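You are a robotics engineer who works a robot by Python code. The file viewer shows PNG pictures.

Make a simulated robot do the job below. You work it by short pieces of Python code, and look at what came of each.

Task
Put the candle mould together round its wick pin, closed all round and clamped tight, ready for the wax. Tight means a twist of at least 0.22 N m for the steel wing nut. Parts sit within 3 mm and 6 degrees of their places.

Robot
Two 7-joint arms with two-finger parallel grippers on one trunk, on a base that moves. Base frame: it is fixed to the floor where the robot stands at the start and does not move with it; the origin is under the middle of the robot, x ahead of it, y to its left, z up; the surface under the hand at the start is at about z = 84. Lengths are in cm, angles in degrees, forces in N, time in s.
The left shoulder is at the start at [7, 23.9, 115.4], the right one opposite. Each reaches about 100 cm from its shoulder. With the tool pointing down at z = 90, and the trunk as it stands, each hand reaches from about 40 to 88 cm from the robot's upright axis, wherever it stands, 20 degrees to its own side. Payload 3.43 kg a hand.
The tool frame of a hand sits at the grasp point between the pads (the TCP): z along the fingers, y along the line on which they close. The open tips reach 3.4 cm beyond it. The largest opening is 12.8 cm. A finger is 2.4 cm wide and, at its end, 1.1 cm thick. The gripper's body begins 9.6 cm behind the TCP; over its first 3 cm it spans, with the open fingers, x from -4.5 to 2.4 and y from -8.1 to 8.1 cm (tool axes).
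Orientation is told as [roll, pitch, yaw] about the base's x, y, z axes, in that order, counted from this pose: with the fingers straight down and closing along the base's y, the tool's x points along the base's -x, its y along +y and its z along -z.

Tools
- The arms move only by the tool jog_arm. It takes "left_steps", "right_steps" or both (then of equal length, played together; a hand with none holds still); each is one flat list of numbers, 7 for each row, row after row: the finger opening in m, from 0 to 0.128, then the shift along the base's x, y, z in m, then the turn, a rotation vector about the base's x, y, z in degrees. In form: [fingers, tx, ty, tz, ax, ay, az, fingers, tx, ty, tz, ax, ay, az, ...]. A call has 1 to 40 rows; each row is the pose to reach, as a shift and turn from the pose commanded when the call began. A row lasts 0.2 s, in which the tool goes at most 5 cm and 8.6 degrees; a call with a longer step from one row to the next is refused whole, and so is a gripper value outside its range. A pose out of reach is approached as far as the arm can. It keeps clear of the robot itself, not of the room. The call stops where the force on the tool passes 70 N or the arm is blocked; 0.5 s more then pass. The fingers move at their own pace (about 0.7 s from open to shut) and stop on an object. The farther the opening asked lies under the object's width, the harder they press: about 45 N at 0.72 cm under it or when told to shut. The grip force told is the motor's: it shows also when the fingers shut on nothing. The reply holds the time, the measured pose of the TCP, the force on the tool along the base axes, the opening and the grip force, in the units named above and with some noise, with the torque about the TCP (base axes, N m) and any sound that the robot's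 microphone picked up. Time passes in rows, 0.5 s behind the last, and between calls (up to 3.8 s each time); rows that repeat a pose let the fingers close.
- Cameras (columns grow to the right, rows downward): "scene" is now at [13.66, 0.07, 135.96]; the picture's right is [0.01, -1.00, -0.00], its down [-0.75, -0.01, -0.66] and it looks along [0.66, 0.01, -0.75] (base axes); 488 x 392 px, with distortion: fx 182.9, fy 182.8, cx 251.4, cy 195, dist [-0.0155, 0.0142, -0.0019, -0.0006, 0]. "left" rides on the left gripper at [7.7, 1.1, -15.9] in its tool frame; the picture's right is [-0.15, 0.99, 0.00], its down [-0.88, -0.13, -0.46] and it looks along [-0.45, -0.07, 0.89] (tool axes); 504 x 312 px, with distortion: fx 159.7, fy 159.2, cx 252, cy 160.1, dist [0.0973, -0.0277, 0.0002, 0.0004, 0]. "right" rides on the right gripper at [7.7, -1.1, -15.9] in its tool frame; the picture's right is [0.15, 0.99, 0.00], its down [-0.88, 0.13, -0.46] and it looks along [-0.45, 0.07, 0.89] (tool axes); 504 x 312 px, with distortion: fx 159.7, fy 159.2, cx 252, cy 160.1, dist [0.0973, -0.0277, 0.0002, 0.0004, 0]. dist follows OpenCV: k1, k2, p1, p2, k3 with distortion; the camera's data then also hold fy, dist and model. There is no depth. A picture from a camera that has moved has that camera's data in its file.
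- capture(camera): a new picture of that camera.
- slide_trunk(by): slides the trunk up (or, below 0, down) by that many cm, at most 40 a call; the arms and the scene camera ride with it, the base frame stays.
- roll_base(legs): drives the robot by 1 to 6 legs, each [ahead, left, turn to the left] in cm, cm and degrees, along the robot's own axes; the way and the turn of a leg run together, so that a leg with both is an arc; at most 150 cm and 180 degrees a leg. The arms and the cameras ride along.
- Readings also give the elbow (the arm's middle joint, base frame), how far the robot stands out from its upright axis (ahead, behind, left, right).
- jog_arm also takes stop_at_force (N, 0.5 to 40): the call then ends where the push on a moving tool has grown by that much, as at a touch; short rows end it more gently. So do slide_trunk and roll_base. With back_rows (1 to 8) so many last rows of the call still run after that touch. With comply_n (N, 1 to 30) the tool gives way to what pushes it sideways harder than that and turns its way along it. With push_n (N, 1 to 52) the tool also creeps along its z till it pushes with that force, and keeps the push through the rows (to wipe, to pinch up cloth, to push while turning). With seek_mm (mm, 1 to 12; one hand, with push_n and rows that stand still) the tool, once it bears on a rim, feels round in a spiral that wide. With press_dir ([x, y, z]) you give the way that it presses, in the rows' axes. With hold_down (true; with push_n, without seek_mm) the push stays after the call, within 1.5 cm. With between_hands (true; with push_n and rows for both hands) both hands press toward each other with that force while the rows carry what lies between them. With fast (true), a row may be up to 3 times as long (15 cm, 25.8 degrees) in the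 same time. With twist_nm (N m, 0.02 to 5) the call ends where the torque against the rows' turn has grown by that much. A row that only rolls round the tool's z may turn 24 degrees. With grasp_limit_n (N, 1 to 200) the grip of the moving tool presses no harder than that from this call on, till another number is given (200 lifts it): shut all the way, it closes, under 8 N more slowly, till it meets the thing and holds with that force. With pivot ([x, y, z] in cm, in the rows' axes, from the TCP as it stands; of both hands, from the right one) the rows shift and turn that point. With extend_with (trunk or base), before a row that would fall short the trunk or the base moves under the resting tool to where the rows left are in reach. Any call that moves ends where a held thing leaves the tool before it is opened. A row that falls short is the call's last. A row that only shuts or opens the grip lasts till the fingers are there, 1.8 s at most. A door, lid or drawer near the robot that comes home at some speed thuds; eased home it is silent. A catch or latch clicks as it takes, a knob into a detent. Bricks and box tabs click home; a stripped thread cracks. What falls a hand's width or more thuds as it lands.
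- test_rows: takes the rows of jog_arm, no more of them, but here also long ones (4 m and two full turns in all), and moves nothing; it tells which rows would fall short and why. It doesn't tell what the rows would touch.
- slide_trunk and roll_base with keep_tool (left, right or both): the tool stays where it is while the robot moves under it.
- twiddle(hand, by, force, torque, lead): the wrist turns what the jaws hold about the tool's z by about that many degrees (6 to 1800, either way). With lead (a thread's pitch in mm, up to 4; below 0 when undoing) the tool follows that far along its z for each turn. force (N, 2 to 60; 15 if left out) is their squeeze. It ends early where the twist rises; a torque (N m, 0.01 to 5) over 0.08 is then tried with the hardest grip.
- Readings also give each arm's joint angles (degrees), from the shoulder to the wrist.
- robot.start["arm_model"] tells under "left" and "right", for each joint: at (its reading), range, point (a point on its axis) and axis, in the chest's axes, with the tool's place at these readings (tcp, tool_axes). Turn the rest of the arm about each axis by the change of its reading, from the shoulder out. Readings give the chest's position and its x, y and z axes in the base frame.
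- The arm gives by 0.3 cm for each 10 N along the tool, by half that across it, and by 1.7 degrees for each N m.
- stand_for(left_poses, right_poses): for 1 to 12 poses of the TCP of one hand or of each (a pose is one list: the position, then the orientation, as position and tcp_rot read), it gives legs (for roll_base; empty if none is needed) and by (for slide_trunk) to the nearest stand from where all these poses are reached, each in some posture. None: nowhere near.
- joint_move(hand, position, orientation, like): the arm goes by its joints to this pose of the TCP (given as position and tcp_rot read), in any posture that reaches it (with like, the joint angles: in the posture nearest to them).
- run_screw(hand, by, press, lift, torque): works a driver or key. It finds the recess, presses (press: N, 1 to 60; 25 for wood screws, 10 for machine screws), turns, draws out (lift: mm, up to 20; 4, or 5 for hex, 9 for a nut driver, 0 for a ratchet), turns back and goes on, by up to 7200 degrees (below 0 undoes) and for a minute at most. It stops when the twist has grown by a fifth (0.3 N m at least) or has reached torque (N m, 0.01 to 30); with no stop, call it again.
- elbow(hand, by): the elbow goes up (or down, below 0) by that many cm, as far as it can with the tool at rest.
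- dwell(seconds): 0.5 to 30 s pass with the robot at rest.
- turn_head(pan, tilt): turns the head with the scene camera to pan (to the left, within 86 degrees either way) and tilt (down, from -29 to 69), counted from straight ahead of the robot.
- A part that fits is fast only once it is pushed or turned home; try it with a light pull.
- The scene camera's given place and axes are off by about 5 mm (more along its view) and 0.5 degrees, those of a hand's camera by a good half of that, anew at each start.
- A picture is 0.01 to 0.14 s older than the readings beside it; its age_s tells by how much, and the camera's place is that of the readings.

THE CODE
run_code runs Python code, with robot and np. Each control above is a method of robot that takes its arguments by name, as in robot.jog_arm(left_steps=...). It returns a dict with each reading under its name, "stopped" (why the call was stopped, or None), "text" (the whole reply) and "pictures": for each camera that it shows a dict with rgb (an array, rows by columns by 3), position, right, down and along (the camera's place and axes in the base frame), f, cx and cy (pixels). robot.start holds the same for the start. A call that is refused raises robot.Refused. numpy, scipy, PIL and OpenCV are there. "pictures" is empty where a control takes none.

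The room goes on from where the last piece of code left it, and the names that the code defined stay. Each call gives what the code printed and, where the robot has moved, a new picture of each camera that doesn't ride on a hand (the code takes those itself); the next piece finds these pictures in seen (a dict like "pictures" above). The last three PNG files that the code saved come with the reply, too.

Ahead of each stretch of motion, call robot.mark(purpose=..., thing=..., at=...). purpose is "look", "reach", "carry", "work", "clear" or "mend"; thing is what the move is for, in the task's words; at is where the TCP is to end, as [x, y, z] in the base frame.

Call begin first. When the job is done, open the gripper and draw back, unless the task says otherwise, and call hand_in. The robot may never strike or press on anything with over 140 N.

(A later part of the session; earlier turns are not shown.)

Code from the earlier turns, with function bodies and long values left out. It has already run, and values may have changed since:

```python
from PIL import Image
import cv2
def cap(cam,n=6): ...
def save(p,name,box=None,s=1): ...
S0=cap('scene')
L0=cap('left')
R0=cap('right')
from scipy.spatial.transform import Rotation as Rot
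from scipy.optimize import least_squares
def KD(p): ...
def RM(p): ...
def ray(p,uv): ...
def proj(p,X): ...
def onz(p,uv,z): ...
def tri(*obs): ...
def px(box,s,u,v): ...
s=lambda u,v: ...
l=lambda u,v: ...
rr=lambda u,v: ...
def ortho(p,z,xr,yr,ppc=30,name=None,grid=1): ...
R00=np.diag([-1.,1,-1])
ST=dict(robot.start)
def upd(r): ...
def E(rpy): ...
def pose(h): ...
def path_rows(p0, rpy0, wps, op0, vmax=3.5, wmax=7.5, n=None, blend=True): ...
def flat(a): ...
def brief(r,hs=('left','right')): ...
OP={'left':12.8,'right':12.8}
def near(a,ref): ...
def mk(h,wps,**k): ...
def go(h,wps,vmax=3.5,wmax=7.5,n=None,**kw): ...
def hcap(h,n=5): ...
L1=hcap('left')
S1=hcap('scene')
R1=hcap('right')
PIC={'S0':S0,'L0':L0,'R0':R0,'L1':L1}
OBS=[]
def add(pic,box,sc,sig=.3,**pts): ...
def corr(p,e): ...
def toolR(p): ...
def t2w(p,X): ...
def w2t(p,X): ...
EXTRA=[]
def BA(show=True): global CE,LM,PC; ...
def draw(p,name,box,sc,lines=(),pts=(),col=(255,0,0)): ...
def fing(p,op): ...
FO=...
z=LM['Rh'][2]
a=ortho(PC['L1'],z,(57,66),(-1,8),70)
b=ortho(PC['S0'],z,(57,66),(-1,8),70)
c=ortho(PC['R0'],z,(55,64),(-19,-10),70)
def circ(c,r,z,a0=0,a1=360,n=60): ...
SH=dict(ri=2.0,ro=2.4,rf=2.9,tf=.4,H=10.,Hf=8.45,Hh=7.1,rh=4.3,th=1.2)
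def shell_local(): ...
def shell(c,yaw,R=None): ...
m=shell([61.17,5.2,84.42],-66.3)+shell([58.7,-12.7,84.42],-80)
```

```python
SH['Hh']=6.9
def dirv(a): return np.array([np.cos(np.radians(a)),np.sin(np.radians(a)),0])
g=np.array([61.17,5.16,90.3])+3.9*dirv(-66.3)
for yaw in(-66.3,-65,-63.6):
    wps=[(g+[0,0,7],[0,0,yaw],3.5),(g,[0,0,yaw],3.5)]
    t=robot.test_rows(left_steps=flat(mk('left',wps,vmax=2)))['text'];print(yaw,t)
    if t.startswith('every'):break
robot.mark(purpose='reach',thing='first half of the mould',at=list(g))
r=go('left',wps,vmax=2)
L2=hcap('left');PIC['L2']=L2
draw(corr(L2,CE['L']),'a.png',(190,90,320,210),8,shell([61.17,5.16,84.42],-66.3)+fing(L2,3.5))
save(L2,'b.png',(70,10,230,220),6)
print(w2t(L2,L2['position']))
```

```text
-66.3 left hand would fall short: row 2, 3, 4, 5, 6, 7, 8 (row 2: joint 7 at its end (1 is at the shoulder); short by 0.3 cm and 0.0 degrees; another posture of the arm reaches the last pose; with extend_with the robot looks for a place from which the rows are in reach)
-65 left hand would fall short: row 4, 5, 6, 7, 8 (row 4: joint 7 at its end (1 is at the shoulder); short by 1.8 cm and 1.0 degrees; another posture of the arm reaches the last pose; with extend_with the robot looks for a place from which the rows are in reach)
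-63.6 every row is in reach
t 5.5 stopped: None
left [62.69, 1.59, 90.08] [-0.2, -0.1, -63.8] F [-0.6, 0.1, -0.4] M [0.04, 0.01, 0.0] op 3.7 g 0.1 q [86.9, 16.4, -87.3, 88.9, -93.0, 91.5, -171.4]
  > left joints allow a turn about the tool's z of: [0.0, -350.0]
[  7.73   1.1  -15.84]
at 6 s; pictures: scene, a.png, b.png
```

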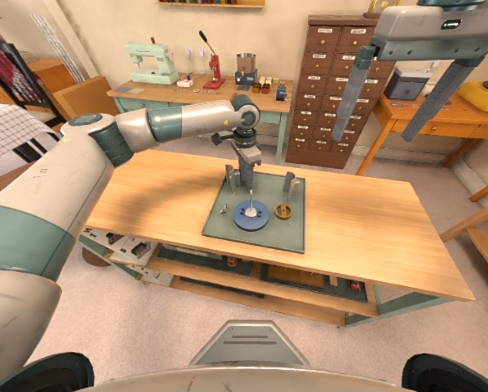

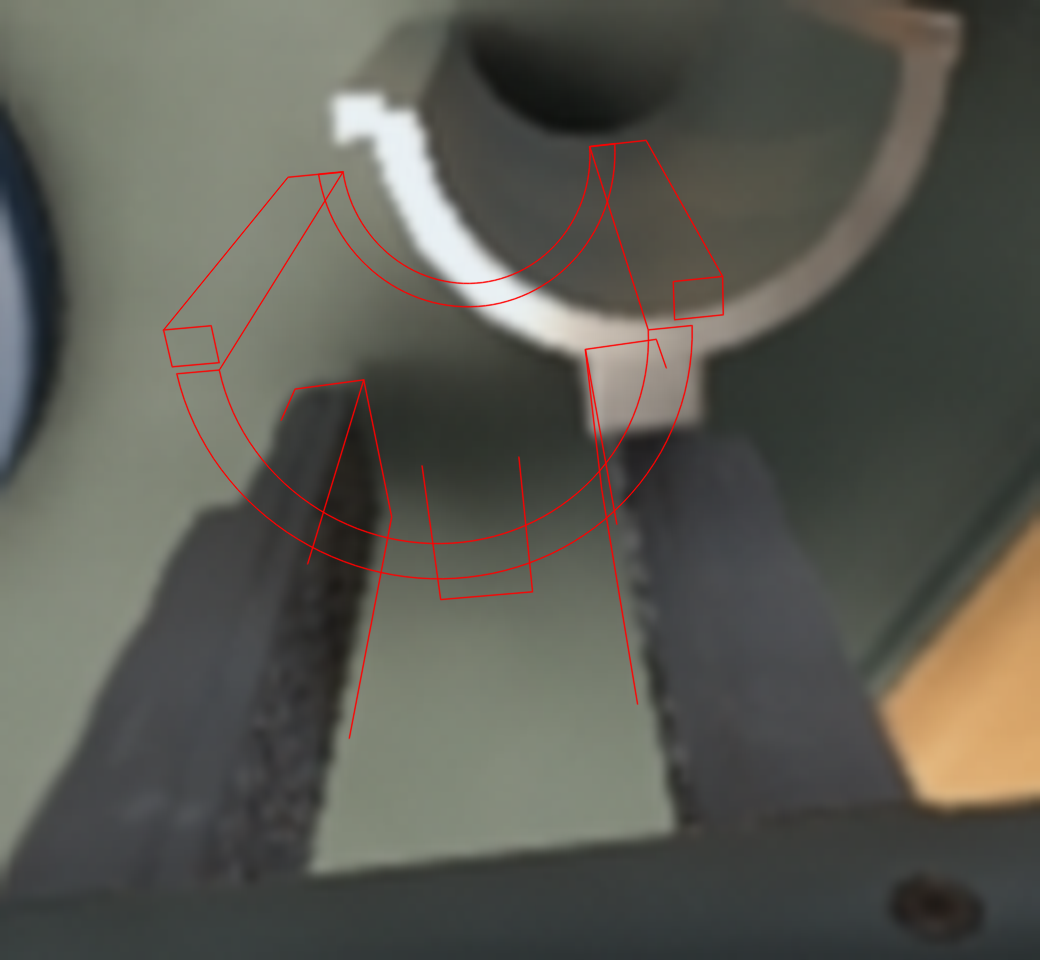

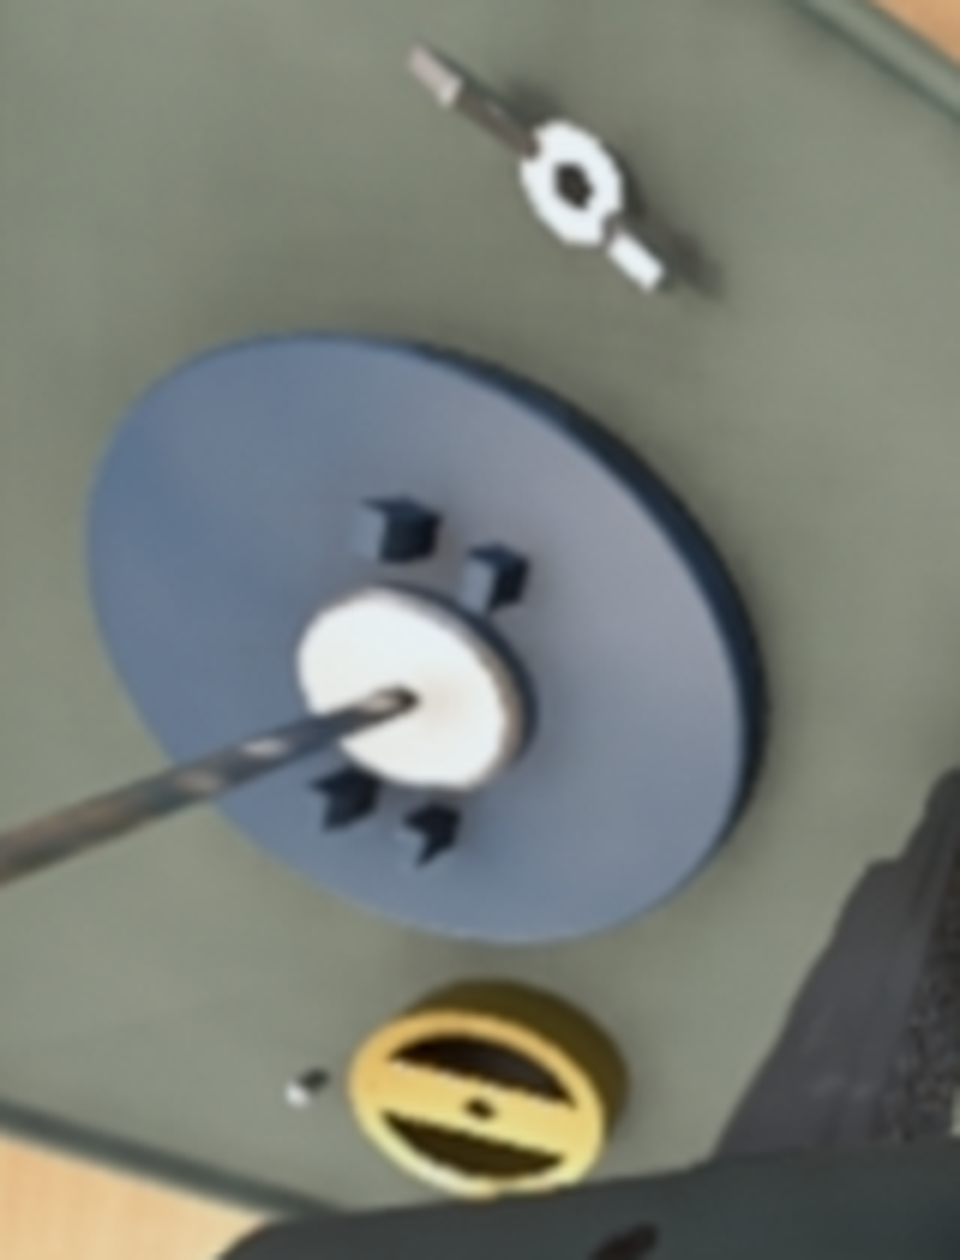

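```python
print(r['text'])
L2b=hcap('left');S2=hcap('scene');R2=hcap('right')
save(L2b,'a.png',None,3)
draw(corr(S2,CE['S']),'b.png',(205,130,305,240),10,shell([61.17,5.16,84.42],-66.3))
save(R2,'c.png',(230,90,450,240),6)
print(np.abs(L2b['rgb'].astype(int)-L2['rgb']).max(),L2b['position'],L2['position'])
```

```text
time: 5.5
left_position: [62.69, 1.59, 90.08]
left_tcp_rot: [-0.2, -0.1, -63.8]
left_wrist_force: [-0.6, 0.1, -0.4]
left_moment: [0.04, 0.01, 0.0]
left_opening: 3.7
left_grasp_force: 0.1
left_joint angles: [86.9, 16.4, -87.3, 88.9, -93.0, 91.5, -171.4]
left_elbow: [49.11, 32.84, 113.34]
right_position: [46.52, -23.86, 119.56]
right_tcp_rot: [0.1, 0.1, 0.0]
right_wrist_force: [0.2, 0.8, -0.6]
right_moment: [0.02, -0.03, 0.0]
right_opening: 12.79
right_grasp_force: 0.0
right_joint angles: [110.1, 45.3, -68.6, 113.5, -60.4, 115.2, -102.2]
right_elbow: [36.9, -52.29, 127.31]
left joints allow a turn about the tool's z of: [0.0, -350.0]
trunk travel left (down, up): [-63.4, 30.6]
robot x, y, heading: [0.13, 0.1, -0.1]
stands out: [69.6, 29.9, 39.6, 60.3]
chest position: [0.47, -0.04, 115.31]
chest axes: [[1.0, 0.0, -0.0044], [0.0, 1.0, 0.0009], [0.0044, -0.0009, 1.0]]
head pan, tilt: [0.7, 48.3]
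4 [ 60.3    9.06 105.9 ] [ 60.3    9.06 105.9 ]
at 6 s; pictures: a.png, b.png, c.png
```

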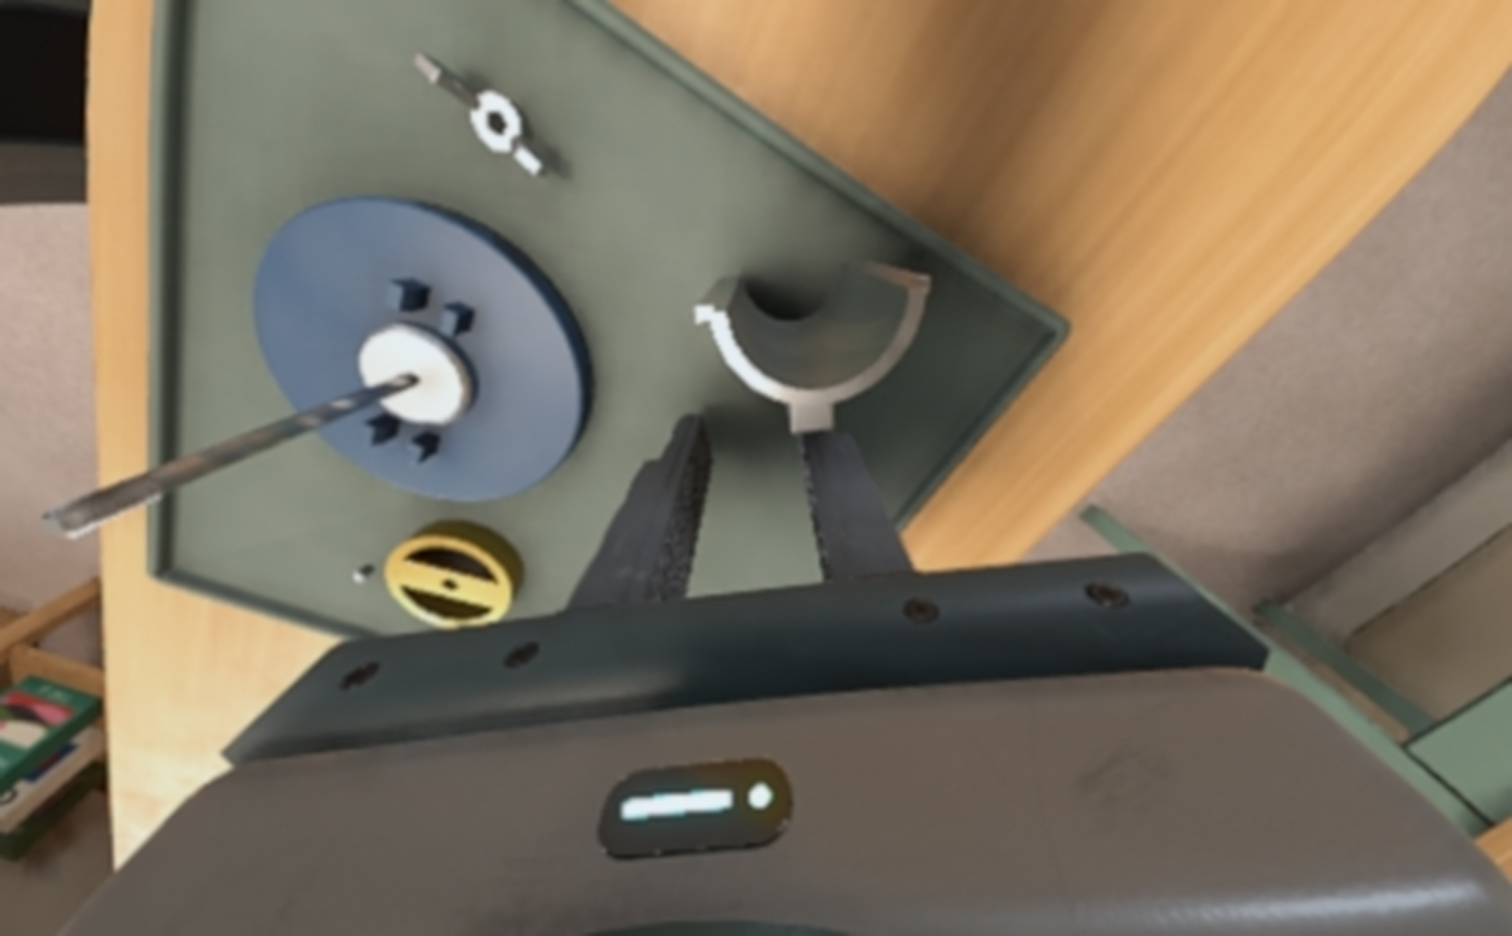

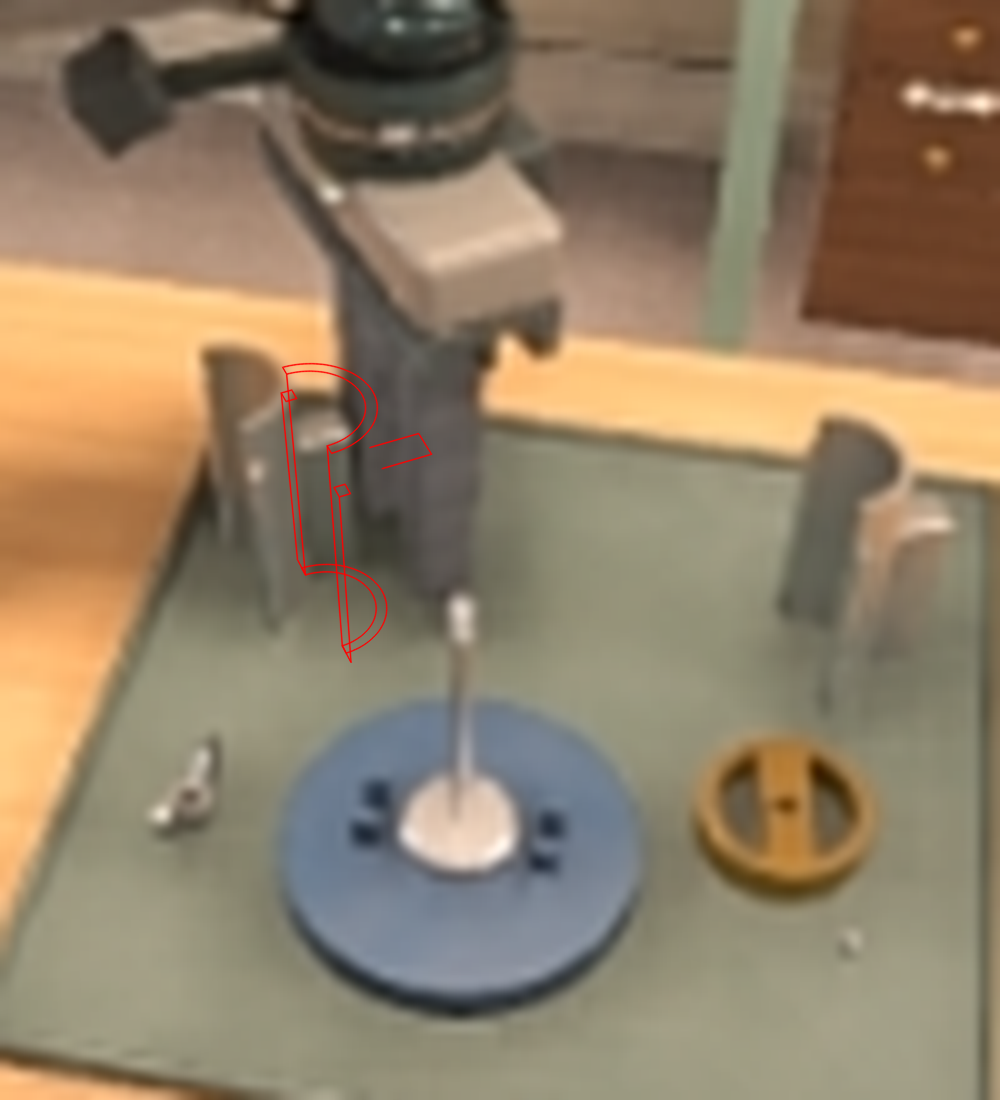

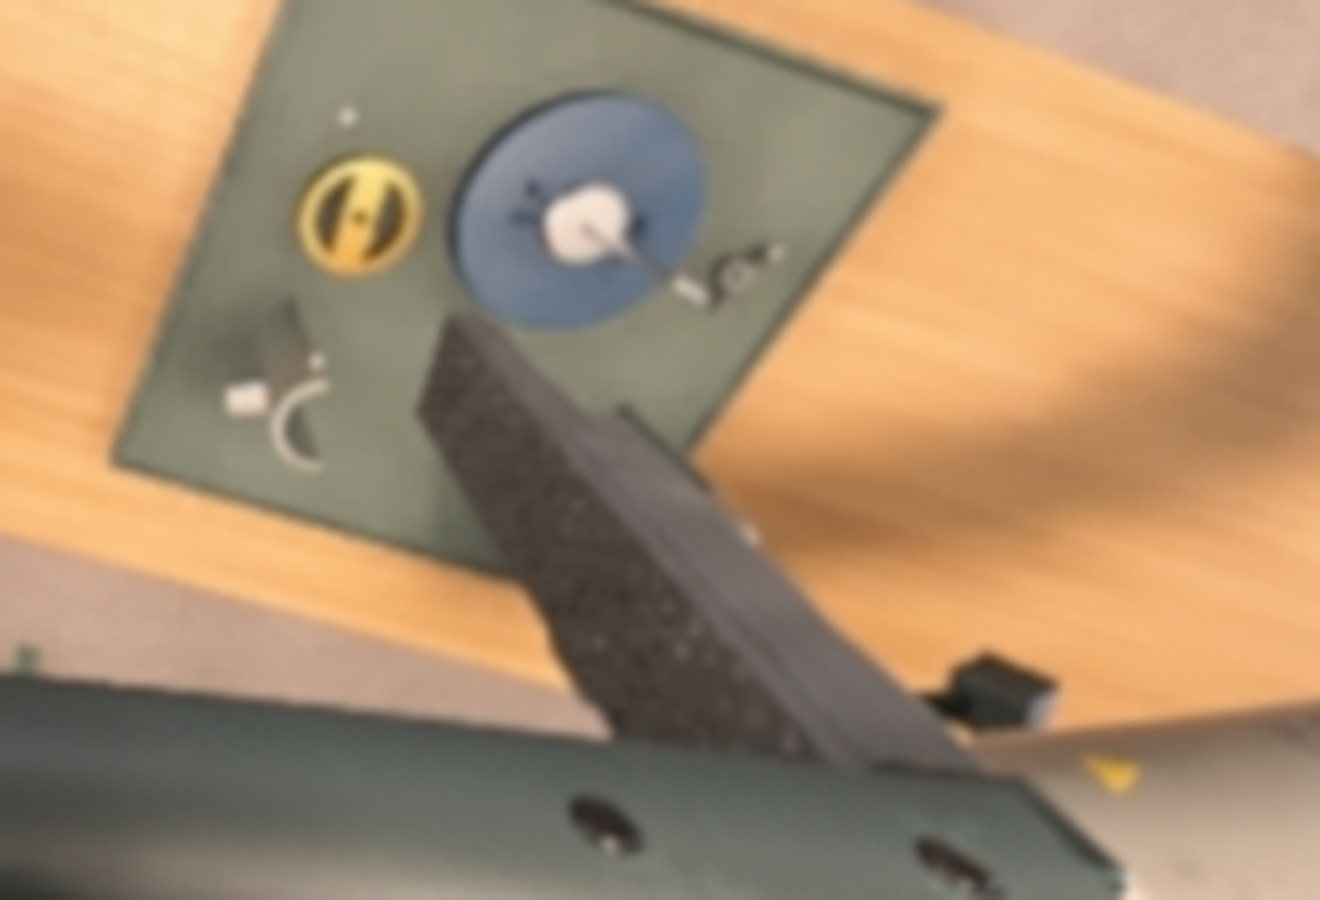

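```python
add('L2',(70,10),6,.3,foot=(402,697),cap=(481,1108),nut=(573,184),peg=(298,1093),w1=(433,75),w2=(636,261))
add('L2',(0,0),3,.7,top=(57,526))
BA()
from scipy.ndimage import map_coordinates
def segd(P,L):
    a=L[:-1][None];b=L[1:][None];P=P[:,None]
    t=np.clip(((P-a)*(b-a)).sum(-1)/np.maximum(((b-a)**2).sum(-1),1e-12),0,1)
    v=P-(a+t[...,None]*(b-a));d=np.linalg.norm(v,axis=-1);i=d.argmin(1);j=np.arange(len(i))
    e=(b-a)[0][i];sg=np.sign(e[:,0]*v[j,i,1]-e[:,1]*v[j,i,0])
    return d[j,i]*sg
p=PC['L2']
pin_=np.array([px((190,90),8,*a) for a in[(418,115),(432,180),(480,255),(550,303),(640,320),(750,295),(830,240),(885,160),(902,70)]])
pout=np.array([px((190,90),8,*a) for a in[(385,185),(425,260),(490,322),(560,353),(720,350),(810,308),(880,250),(935,160),(950,80)]])
def f(x):
    c=x[:2];z=x[2]
    return np.r_[segd(pin_,proj(p,circ(c,2.0,z,n=200))),segd(pout,proj(p,circ(c,2.4,z,n=200)))]
so=least_squares(f,[62,8,94.4]);print(so.x,so.fun)
e1=onz(p,px((190,90),8,333,97),92.87);e2=onz(p,px((190,90),8,962,15),92.87);print(e1,e2,(e1+e2)/2,np.linalg.norm(e1-e2),np.degrees(np.arctan2(*(e2-e1)[[1,0]]))-90)
yw=np.degrees(np.arctan2(*(e2-e1)[[1,0]]))-90
m=shell([*so.x[:2],so.x[2]-10],yw)
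draw(p,'a.png',(215,70,325,170),10,m)
draw(corr(S2,CE['S']),'b.png',(215,155,275,205),18,m)
```

```text
cost 17.847950861760776 82
S [ 0.46  0.13  0.39 -0.06  0.43  0.2 ] [0.48 0.35 0.35 0.34 0.45 0.29]
L [ 0.35  0.24  0.13  0.04 -0.2  -0.23] [0.07 0.06 0.1  0.14 0.18 0.15]
R [ 0.24  0.23  0.5  -0.21  0.05  0.45] [0.25 0.26 0.34 0.3  0.24 0.32]
Le1 [59.15  4.28 94.61] [0.05 0.08 0.22] S0:0.4 L0:0.3 L1:0.3
Le2 [63.17  6.05 94.43] [0.06 0.07 0.23] S0:0.1 L0:0.0 L1:0.0
Lf1 [58.8   3.83 92.97] [0.05 0.08 0.24] S0:0.4 L0:0.2 L1:0.2
Re1 [ 56.55 -13.15  94.51] [0.09 0.15 0.19] S0:0.0 L0:0.0 R0:0.0
Re2 [ 60.87 -12.39  94.42] [0.1  0.16 0.2 ] S0:0.1 L0:0.1 R0:0.4
Rf1 [ 56.13 -13.4   92.87] [0.09 0.15 0.19] S0:0.2 L0:0.0 R0:0.1
Rh [ 59.11 -16.14  91.53] [0.32 0.19 0.47] S0:0.4 R0:0.3
cap [ 50.72 -11.17  86.1 ] [0.08 0.13 0.2 ] S0:0.5 L0:0.1 R0:0.2 L1:0.3 L2:0.2
foot [49.54 -0.2  87.08] [0.06 0.07 0.18] S0:0.2 L0:0.7 R0:0.3 L1:0.3 L2:0.5
nut [51.41  9.01 85.56] [0.06 0.05 0.19] S0:0.0 L0:0.1 R0:0.2 L1:0.1 L2:0.1
peg [ 46.04 -12.81  85.29] [0.09 0.13 0.2 ] S0:0.1 L0:0.1 R0:0.1 L1:0.2 L2:0.1
top [49.53 -0.21 97.58] [0.06 0.06 0.12] S0:0.1 L0:0.0 R0:0.1 L1:0.3 L2:0.5
w1 [49.84  9.67 86.53] [0.07 0.05 0.18] S0:0.3 L0:0.2 R0:0.1 L1:0.1 L2:0.0
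w2 [52.87  8.33 86.58] [0.06 0.05 0.2 ] S0:0.5 L0:0.1 L1:0.1 L2:0.0
[62.25  8.02 94.63] [-0.32  0.15  0.22 -0.   -0.37 -0.22  0.34  0.56 -0.41  0.02  0.21  0.24 -0.08 -0.5  -0.25  0.42  0.51 -0.5 ]
[59.61  6.81 92.87] [64.94  9.24 92.87] [62.27  8.02 92.87] 5.859603450258342 -65.56703398713246
at 6 s; pictures: a.png, b.png
```

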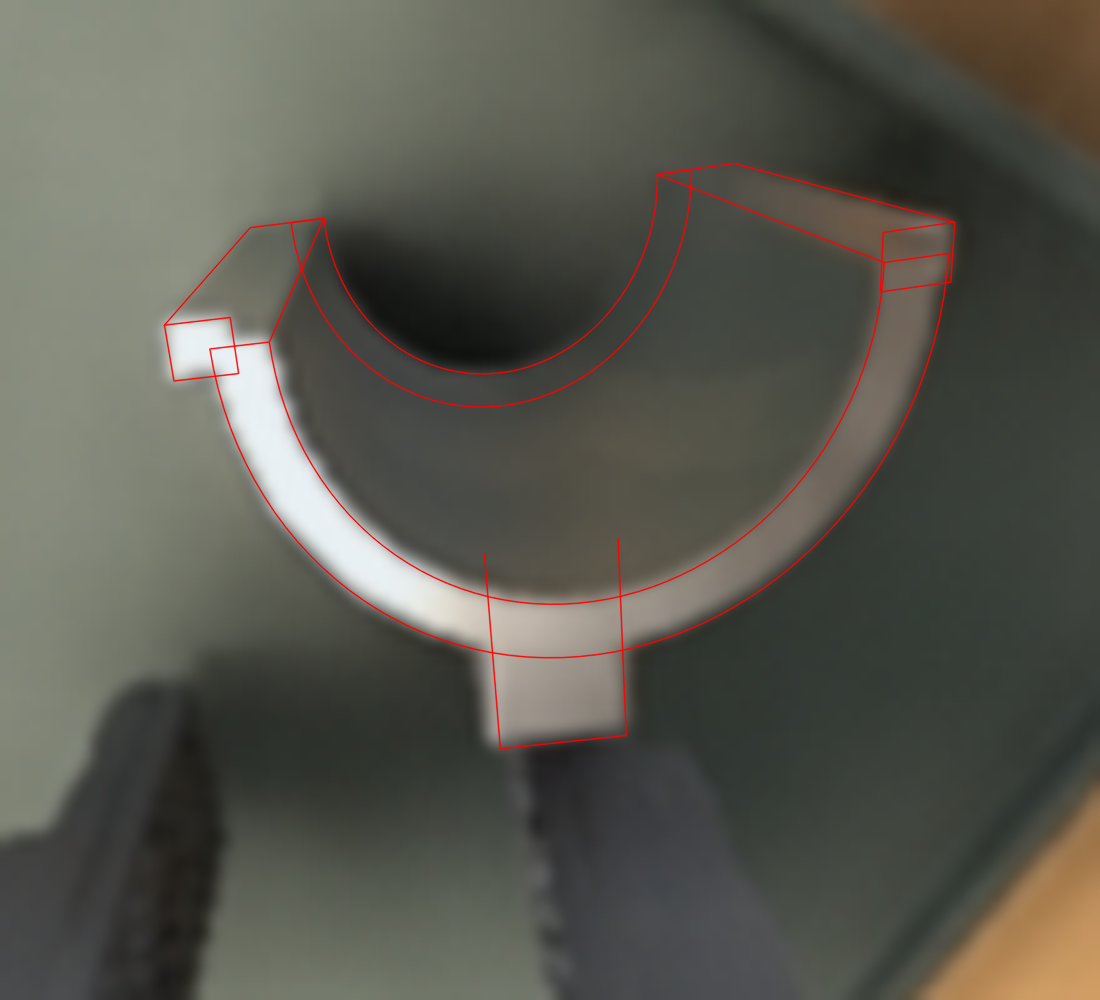

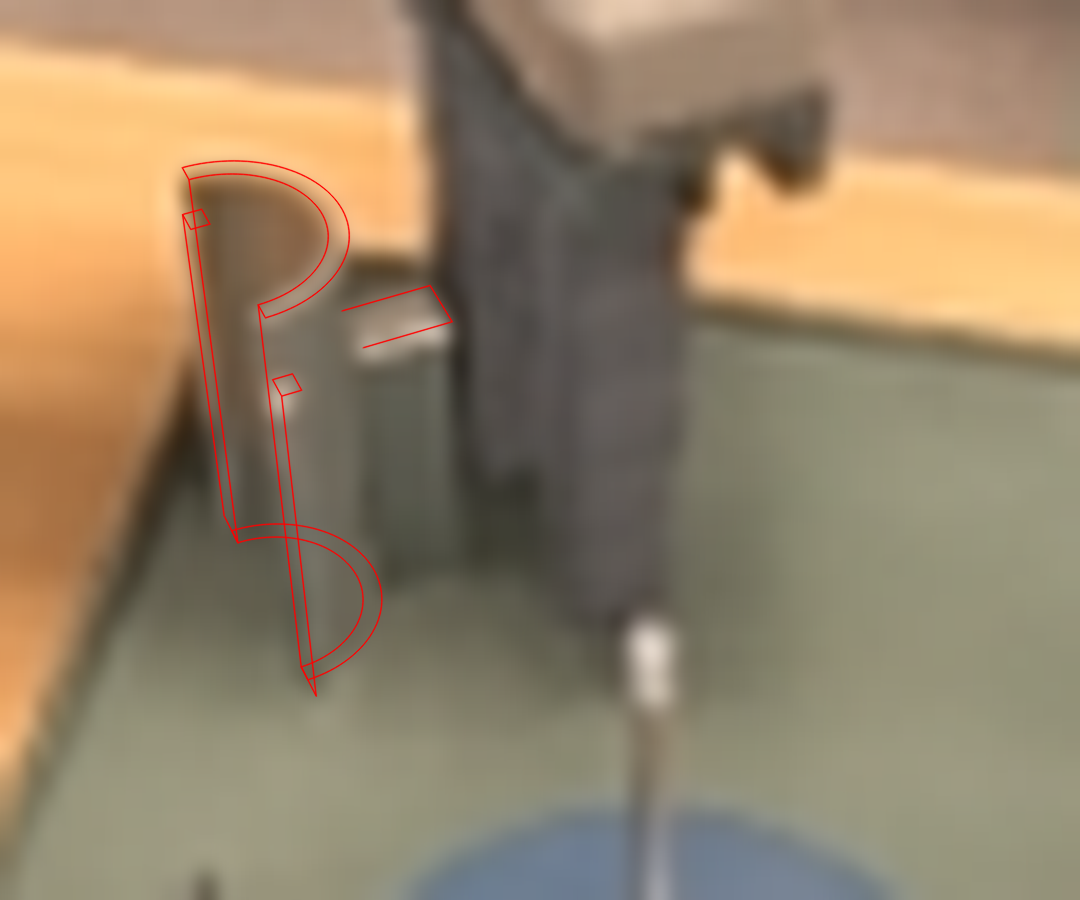

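```python
AM=robot.start['arm_model']
def fk(h,q):
    m=AM[h];R=np.eye(3);t=np.zeros(3);pts=[]
    for i in range(7):
        a=np.array(m['axis'][i]);p_=np.array(m['point'][i]);pts.append(R@p_+t)
        Ri=Rot.from_rotvec(a/np.linalg.norm(a)*(q[i]-m['at'][i]),degrees=True).as_matrix()
        t=R@(p_-Ri@p_)+t;R=R@Ri
    C=np.array(ST['chest axes']).T;c=np.array(ST['chest position'])
    return C@(R@np.array(m['tcp'])+t)+c,C@R@np.array(m['tool_axes']).T,np.array(pts)@C.T+c
def ik(h,pos,rpy,q0=None):
    q0=np.array(ST[h+'_joint angles'] if q0 is None else q0,float);Rt=E(rpy).as_matrix()@R00
    def f(q):
        p_,R,_=fk(h,q);return np.r_[p_-pos,Rot.from_matrix(R@Rt.T).as_rotvec(degrees=True),.003*(q-q0)*[1,1,1,1,1,1,.05]]
    return least_squares(f,q0).x
print(fk('left',ST['left_joint angles'])[0],ST['left_position'])
c1=np.array([62.25,8.02,90.1])
for yaw in(-60,-52): print(yaw,ik('left',c1+3.9*dirv(-65.6),[0,0,yaw]))
B=np.array([49.54,-.2,0])
print('place',ik('left',B+[0,0,92]+3.9*dirv(-11),[0,0,-11]))
print('nut',ik('left',np.array([51.4,9,88]),[0,0,-24]),ik('left',np.array([51.4,9,88]),[0,0,66]))
print('nut on pin',ik('left',B+[0,0,101],[0,0,0]))
for z in(101,90):print('R shell',ik('right',np.array([59.4,-16.6,z]),[0,0,-80]))
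q=ik('right',np.array([59.4,-16.6,z]),[0,0,-80])
print('R place',ik('right',B+[0,0,92]+3.9*dirv(-191),[0,0,-191],q),ik('right',B+[0,0,103]+3.9*dirv(-191),[0,0,-191],q))
print('R cap',ik('right',B+[0,0,103],[0,0,-100],q))
```

```text
[62.27  1.72 90.49] [62.69, 1.59, 90.08]
-60 [  86.67   18.75  -87.4    87.45  -93.22   91.35 -171.4 ]
-52 [  86.67   18.75  -87.4    87.45  -93.22   91.35 -163.4 ]
place [  87.9    15.94  -86.93  104.23  -91.36   92.87 -102.79]
nut [  84.39   29.7   -89.    115.46  -95.17   90.45 -118.29] [ 84.38  29.7  -88.99 115.46 -95.18  90.46 -28.3 ]
nut on pin [ 95.14  16.82 -81.36 110.03 -81.86  97.74 -85.86]
R shell [ 93.63  35.03 -80.73 101.91 -84.69 100.49 -32.39]
R shell [ 84.63  35.84 -85.03 103.55 -93.83  92.81 -32.57]
R place [ 86.45  16.52 -85.59 117.7  -91.44  94.62 112.  ] [ 96.34  15.87 -78.65 115.09 -78.8   99.18 111.74]
R cap [ 95.97  16.98 -79.18 109.54 -80.29  99.87  13.94]
at 6 s; pictures: none, as the robot has not moved
```

```python
g=c1+3.5*dirv(-65.6)+.45*dirv(-51)
print(g, g+2.7*dirv(-62))
wps=[(g+2.7*dirv(-62),[0,0,-51],4.5),(g,[0,0,-51],4.5)]
rows=mk('left',wps,vmax=1,wmax=6); rows[:,0]=.045
rows[0,6]=max(rows[0,6],3.5); rows[1,6]=max(rows[1,6],7)
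print(rows*[100,100,100,100,1,1,1])
t=robot.test_rows(left_steps=flat(rows))['text'];print(t)
assert t.startswith('every')
robot.mark(purpose='mend',thing='first half of the mould',at=list(g))
r=upd(robot.jog_arm(left_steps=flat(rows)));OP['left']=4.5;brief(r,['left'])
L3=hcap('left')
draw(corr(L3,CE['L']),'a.png',(190,80,320,210),8,shell([62.25,8.02,84.6],-65.6))
print(w2t(L3,L3['position']))
```

```text
[63.98  4.48 90.1 ] [65.25  2.1  90.1 ]
[[ 4.5   0.29  0.06  0.    0.02 -0.02  3.5 ]
 [ 4.5   0.94  0.19  0.01  0.07 -0.05  7.  ]
 [ 4.5   1.72  0.35  0.01  0.13 -0.08  8.63]
 [ 4.5   2.23  0.69  0.02  0.18 -0.11 11.77]
 [ 4.5   2.12  1.33  0.02  0.19 -0.11 12.8 ]
 [ 4.5   1.74  2.05  0.02  0.19 -0.11 12.8 ]
 [ 4.5   1.46  2.57  0.02  0.19 -0.11 12.8 ]
 [ 4.5   1.29  2.89  0.02  0.19 -0.11 12.8 ]]
every row is in reach
t 7.6 stopped: None
left [64.18, 4.56, 90.21] [0.3, -0.2, -51.3] F [0.1, -0.1, -0.4] M [0.02, 0.0, 0.01] op 4.51 g 0.0 q [86.9, 19.2, -87.2, 88.6, -93.5, 91.5, -162.0]
  > left joints allow a turn about the tool's z of: [10.0, -340.0]
[  7.7    1.08 -15.77]
at 8 s; pictures: scene, a.png
```

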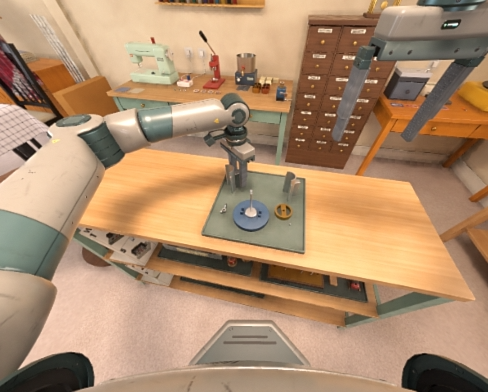

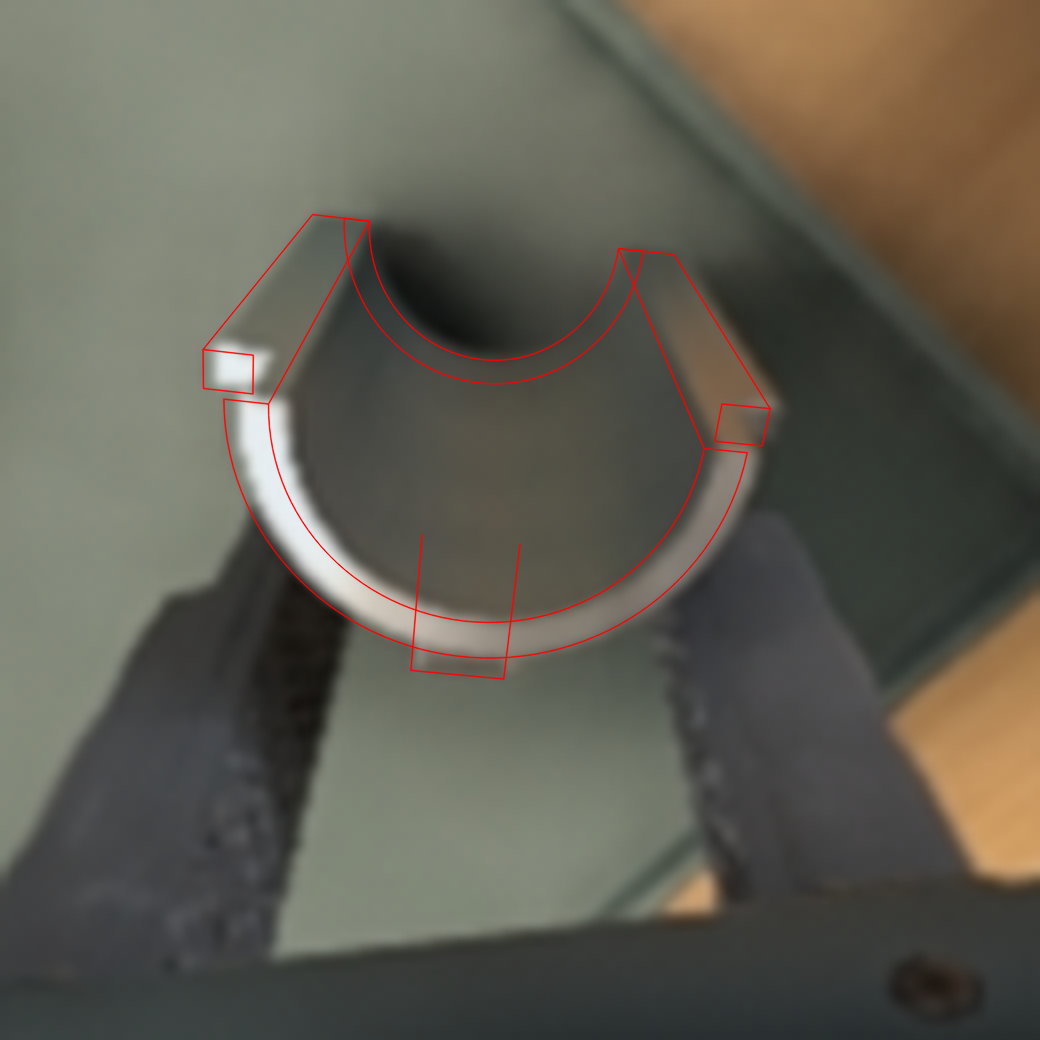

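```python
def grip(h,ops,**kw):
    rows=[[o/100,0,0,0,0,0,0] for o in ops]
    r=upd(robot.jog_arm(**{h+'_steps':flat(rows)},**kw));OP[h]=ops[-1];brief(r,[h]);return r
robot.mark(purpose='reach',thing='first half of the mould',at=list(g))
r=grip('left',[3.2,2.3,1.6,1.0,0])
L4=hcap('left');S4=hcap('scene')
c=t2w(L4,[3.95,0,0]);c[2]=84.6
m=shell(c,-51.3)
draw(corr(L4,CE['L']),'a.png',(200,90,310,190),10,m)
draw(corr(S4,CE['S']),'b.png',(215,145,275,205),16,m)
print(w2t(L4,L4['position']))
```

```text
t 9.9 stopped: None
left [64.21, 4.55, 90.22] [0.1, 0.1, -51.3] F [0.5, -1.0, 0.0] M [-0.05, -0.02, -0.02] op 1.35 g 44.7 q [86.9, 19.0, -87.2, 88.2, -93.3, 91.7, -162.3]
  > left joints allow a turn about the tool's z of: [10.0, -340.0]
[  7.79   1.04 -15.79]
at 10 s; pictures: scene, a.png, b.png
```

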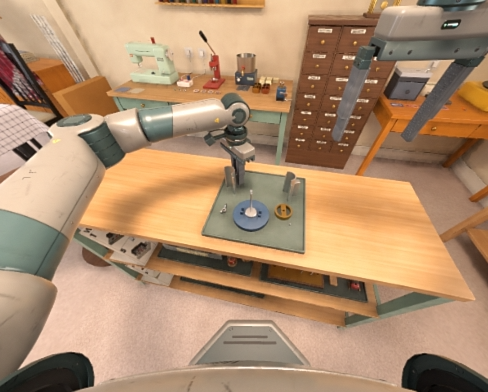

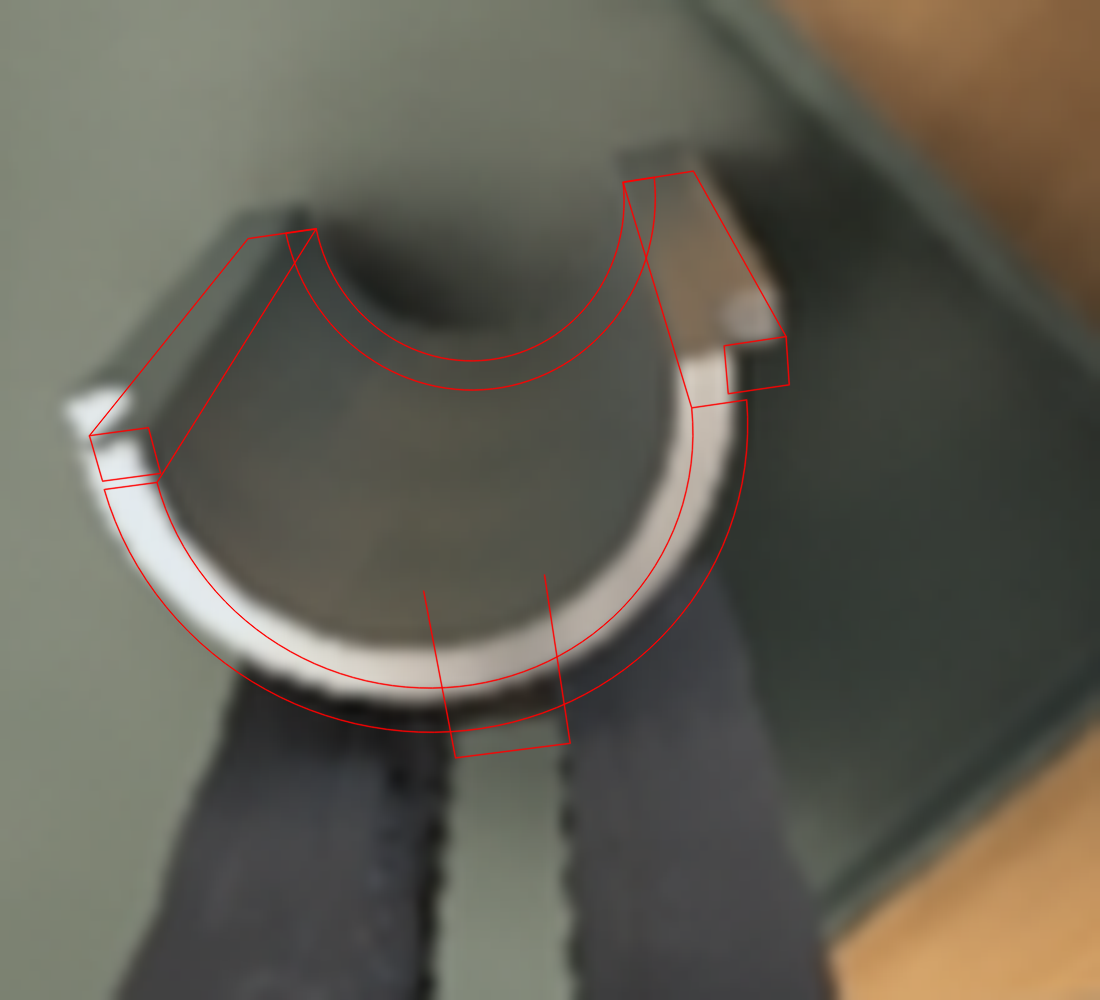

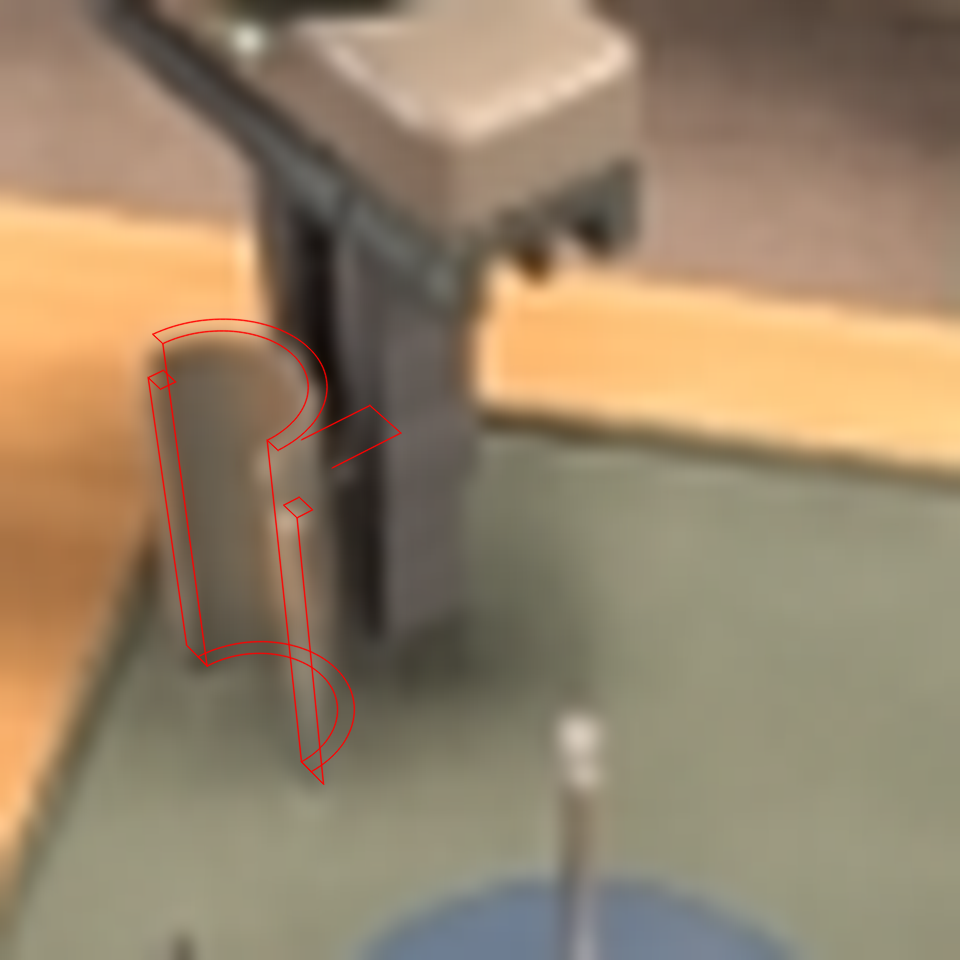

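```python
def toolcam(h,p):
    # picture p as a camera in a level frame that rides on the hand (origin TCP, axes = base axes at rpy 0)
    sg=1 if h=='L' else -1
    q=dict(p);q['position']=R00@np.array([7.7,1.1*sg,-15.77 if h=='L' else -15.87])
    M=np.array([[-.1465*sg,.9892,0],[-.881,-.1305*sg,-.455],[-.450,-.0667*sg,.8905]])@R00
    q['right'],q['down'],q['along']=M
    return corr(q,CE[h])
def fit_shell(p,box,sc,corners,rin,rout,x0,prior=None):
    g=SH
    C={'b-o':[0,-g['rf'],0],'b-i':[0,-g['ri'],0],'b+o':[0,g['rf'],0],'b+i':[0,g['ri'],0],'f-o':[0,-g['rf'],g['Hf']],'f+o':[0,g['rf'],g['Hf']],
       't-':[0,-2.2,g['H']],'t+':[0,2.2,g['H']],'f-':[.2,-2.65,g['Hf']],'f+':[.2,2.65,g['Hf']]}
    rin=np.array([px(box,sc,*a) for a in rin]);rout=np.array([px(box,sc,*a) for a in rout])
    def f(x):
        R=E(x[3:]).as_matrix();T=lambda X:proj(p,np.array(X)@R.T+x[:3])
        res=[T(C[k])-px(box,sc,*v) for k,v in corners.items()]
        res+=[segd(rin,T(circ((0,0),g['ri'],g['H'],n=200))),segd(rout,T(circ((0,0),g['ro'],g['H'],n=200)))]
        if prior is not None: res.append(.3*(x-x0)/prior)
        return np.concatenate(res)
    so=least_squares(f,x0);print(so.x,'rms',np.sqrt(np.mean(so.fun**2)),'sd',.3*np.sqrt(np.diag(np.linalg.inv(so.jac.T@so.jac))))
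    return so.x
T4=toolcam('L',L4)
h1=fit_shell(T4,(200,90),10,{'b-o':(238,215),'b-i':(306,207),'b+i':(617,155),'b+o':(688,146),'f-':(99,411),'f+':(749,316),'t-':(110,446),'t+':(703,355)},
 [(152,478),(205,560),(280,620),(400,648),(520,622),(610,555),(668,460),(677,385)],[(100,500),(160,595),(250,665),(400,699),(540,668),(640,595),(712,490),(732,400)],np.array([-4.3,0,-5.6,0,0,0]))
draw(T4,'a.png',(200,90,310,190),10,shell(h1[:3],0,E(h1[3:]).as_matrix()))
BS=dict(z=86.1,zs=86.9,zl=87.3,g=.47,w=.6,r0=2.6,r1=3.2)
def basem(c,yaw,dz=0):
    b=BS;L=[circ((0,0),6,b['z']),circ((0,0),1.8,b['zs']),circ((0,0),1.97,b['z']),np.array([[0,0,b['zs']],[0,0,97.6]])]
    for sx in(1,-1):
        for sy in(1,-1):
            q=np.array([[b['g'],b['r0']],[b['g']+b['w'],b['r0']],[b['g']+b['w'],b['r1']],[b['g'],b['r1']],[b['g'],b['r0']]])*[sx,sy]
            L+=[np.c_[q,np.full(5,b['z'])],np.c_[q,np.full(5,b['zl'])]]
    R=E([0,0,yaw]).as_matrix()
    return [l_@R.T+[c[0],c[1],dz] for l_ in L]
draw(PC['L2'],'b.png',(80,60,205,172),10,basem(B,-11))
save(PC['L2'],'c.png',(112,88,168,158),18)
```

```text
[-4.19  0.   -5.59  0.1  -0.47  0.48] rms 0.3580966293922843 sd [0.02 0.02 0.03 0.12 0.13 0.23]
at 10 s; pictures: a.png, b.png, c.png
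```

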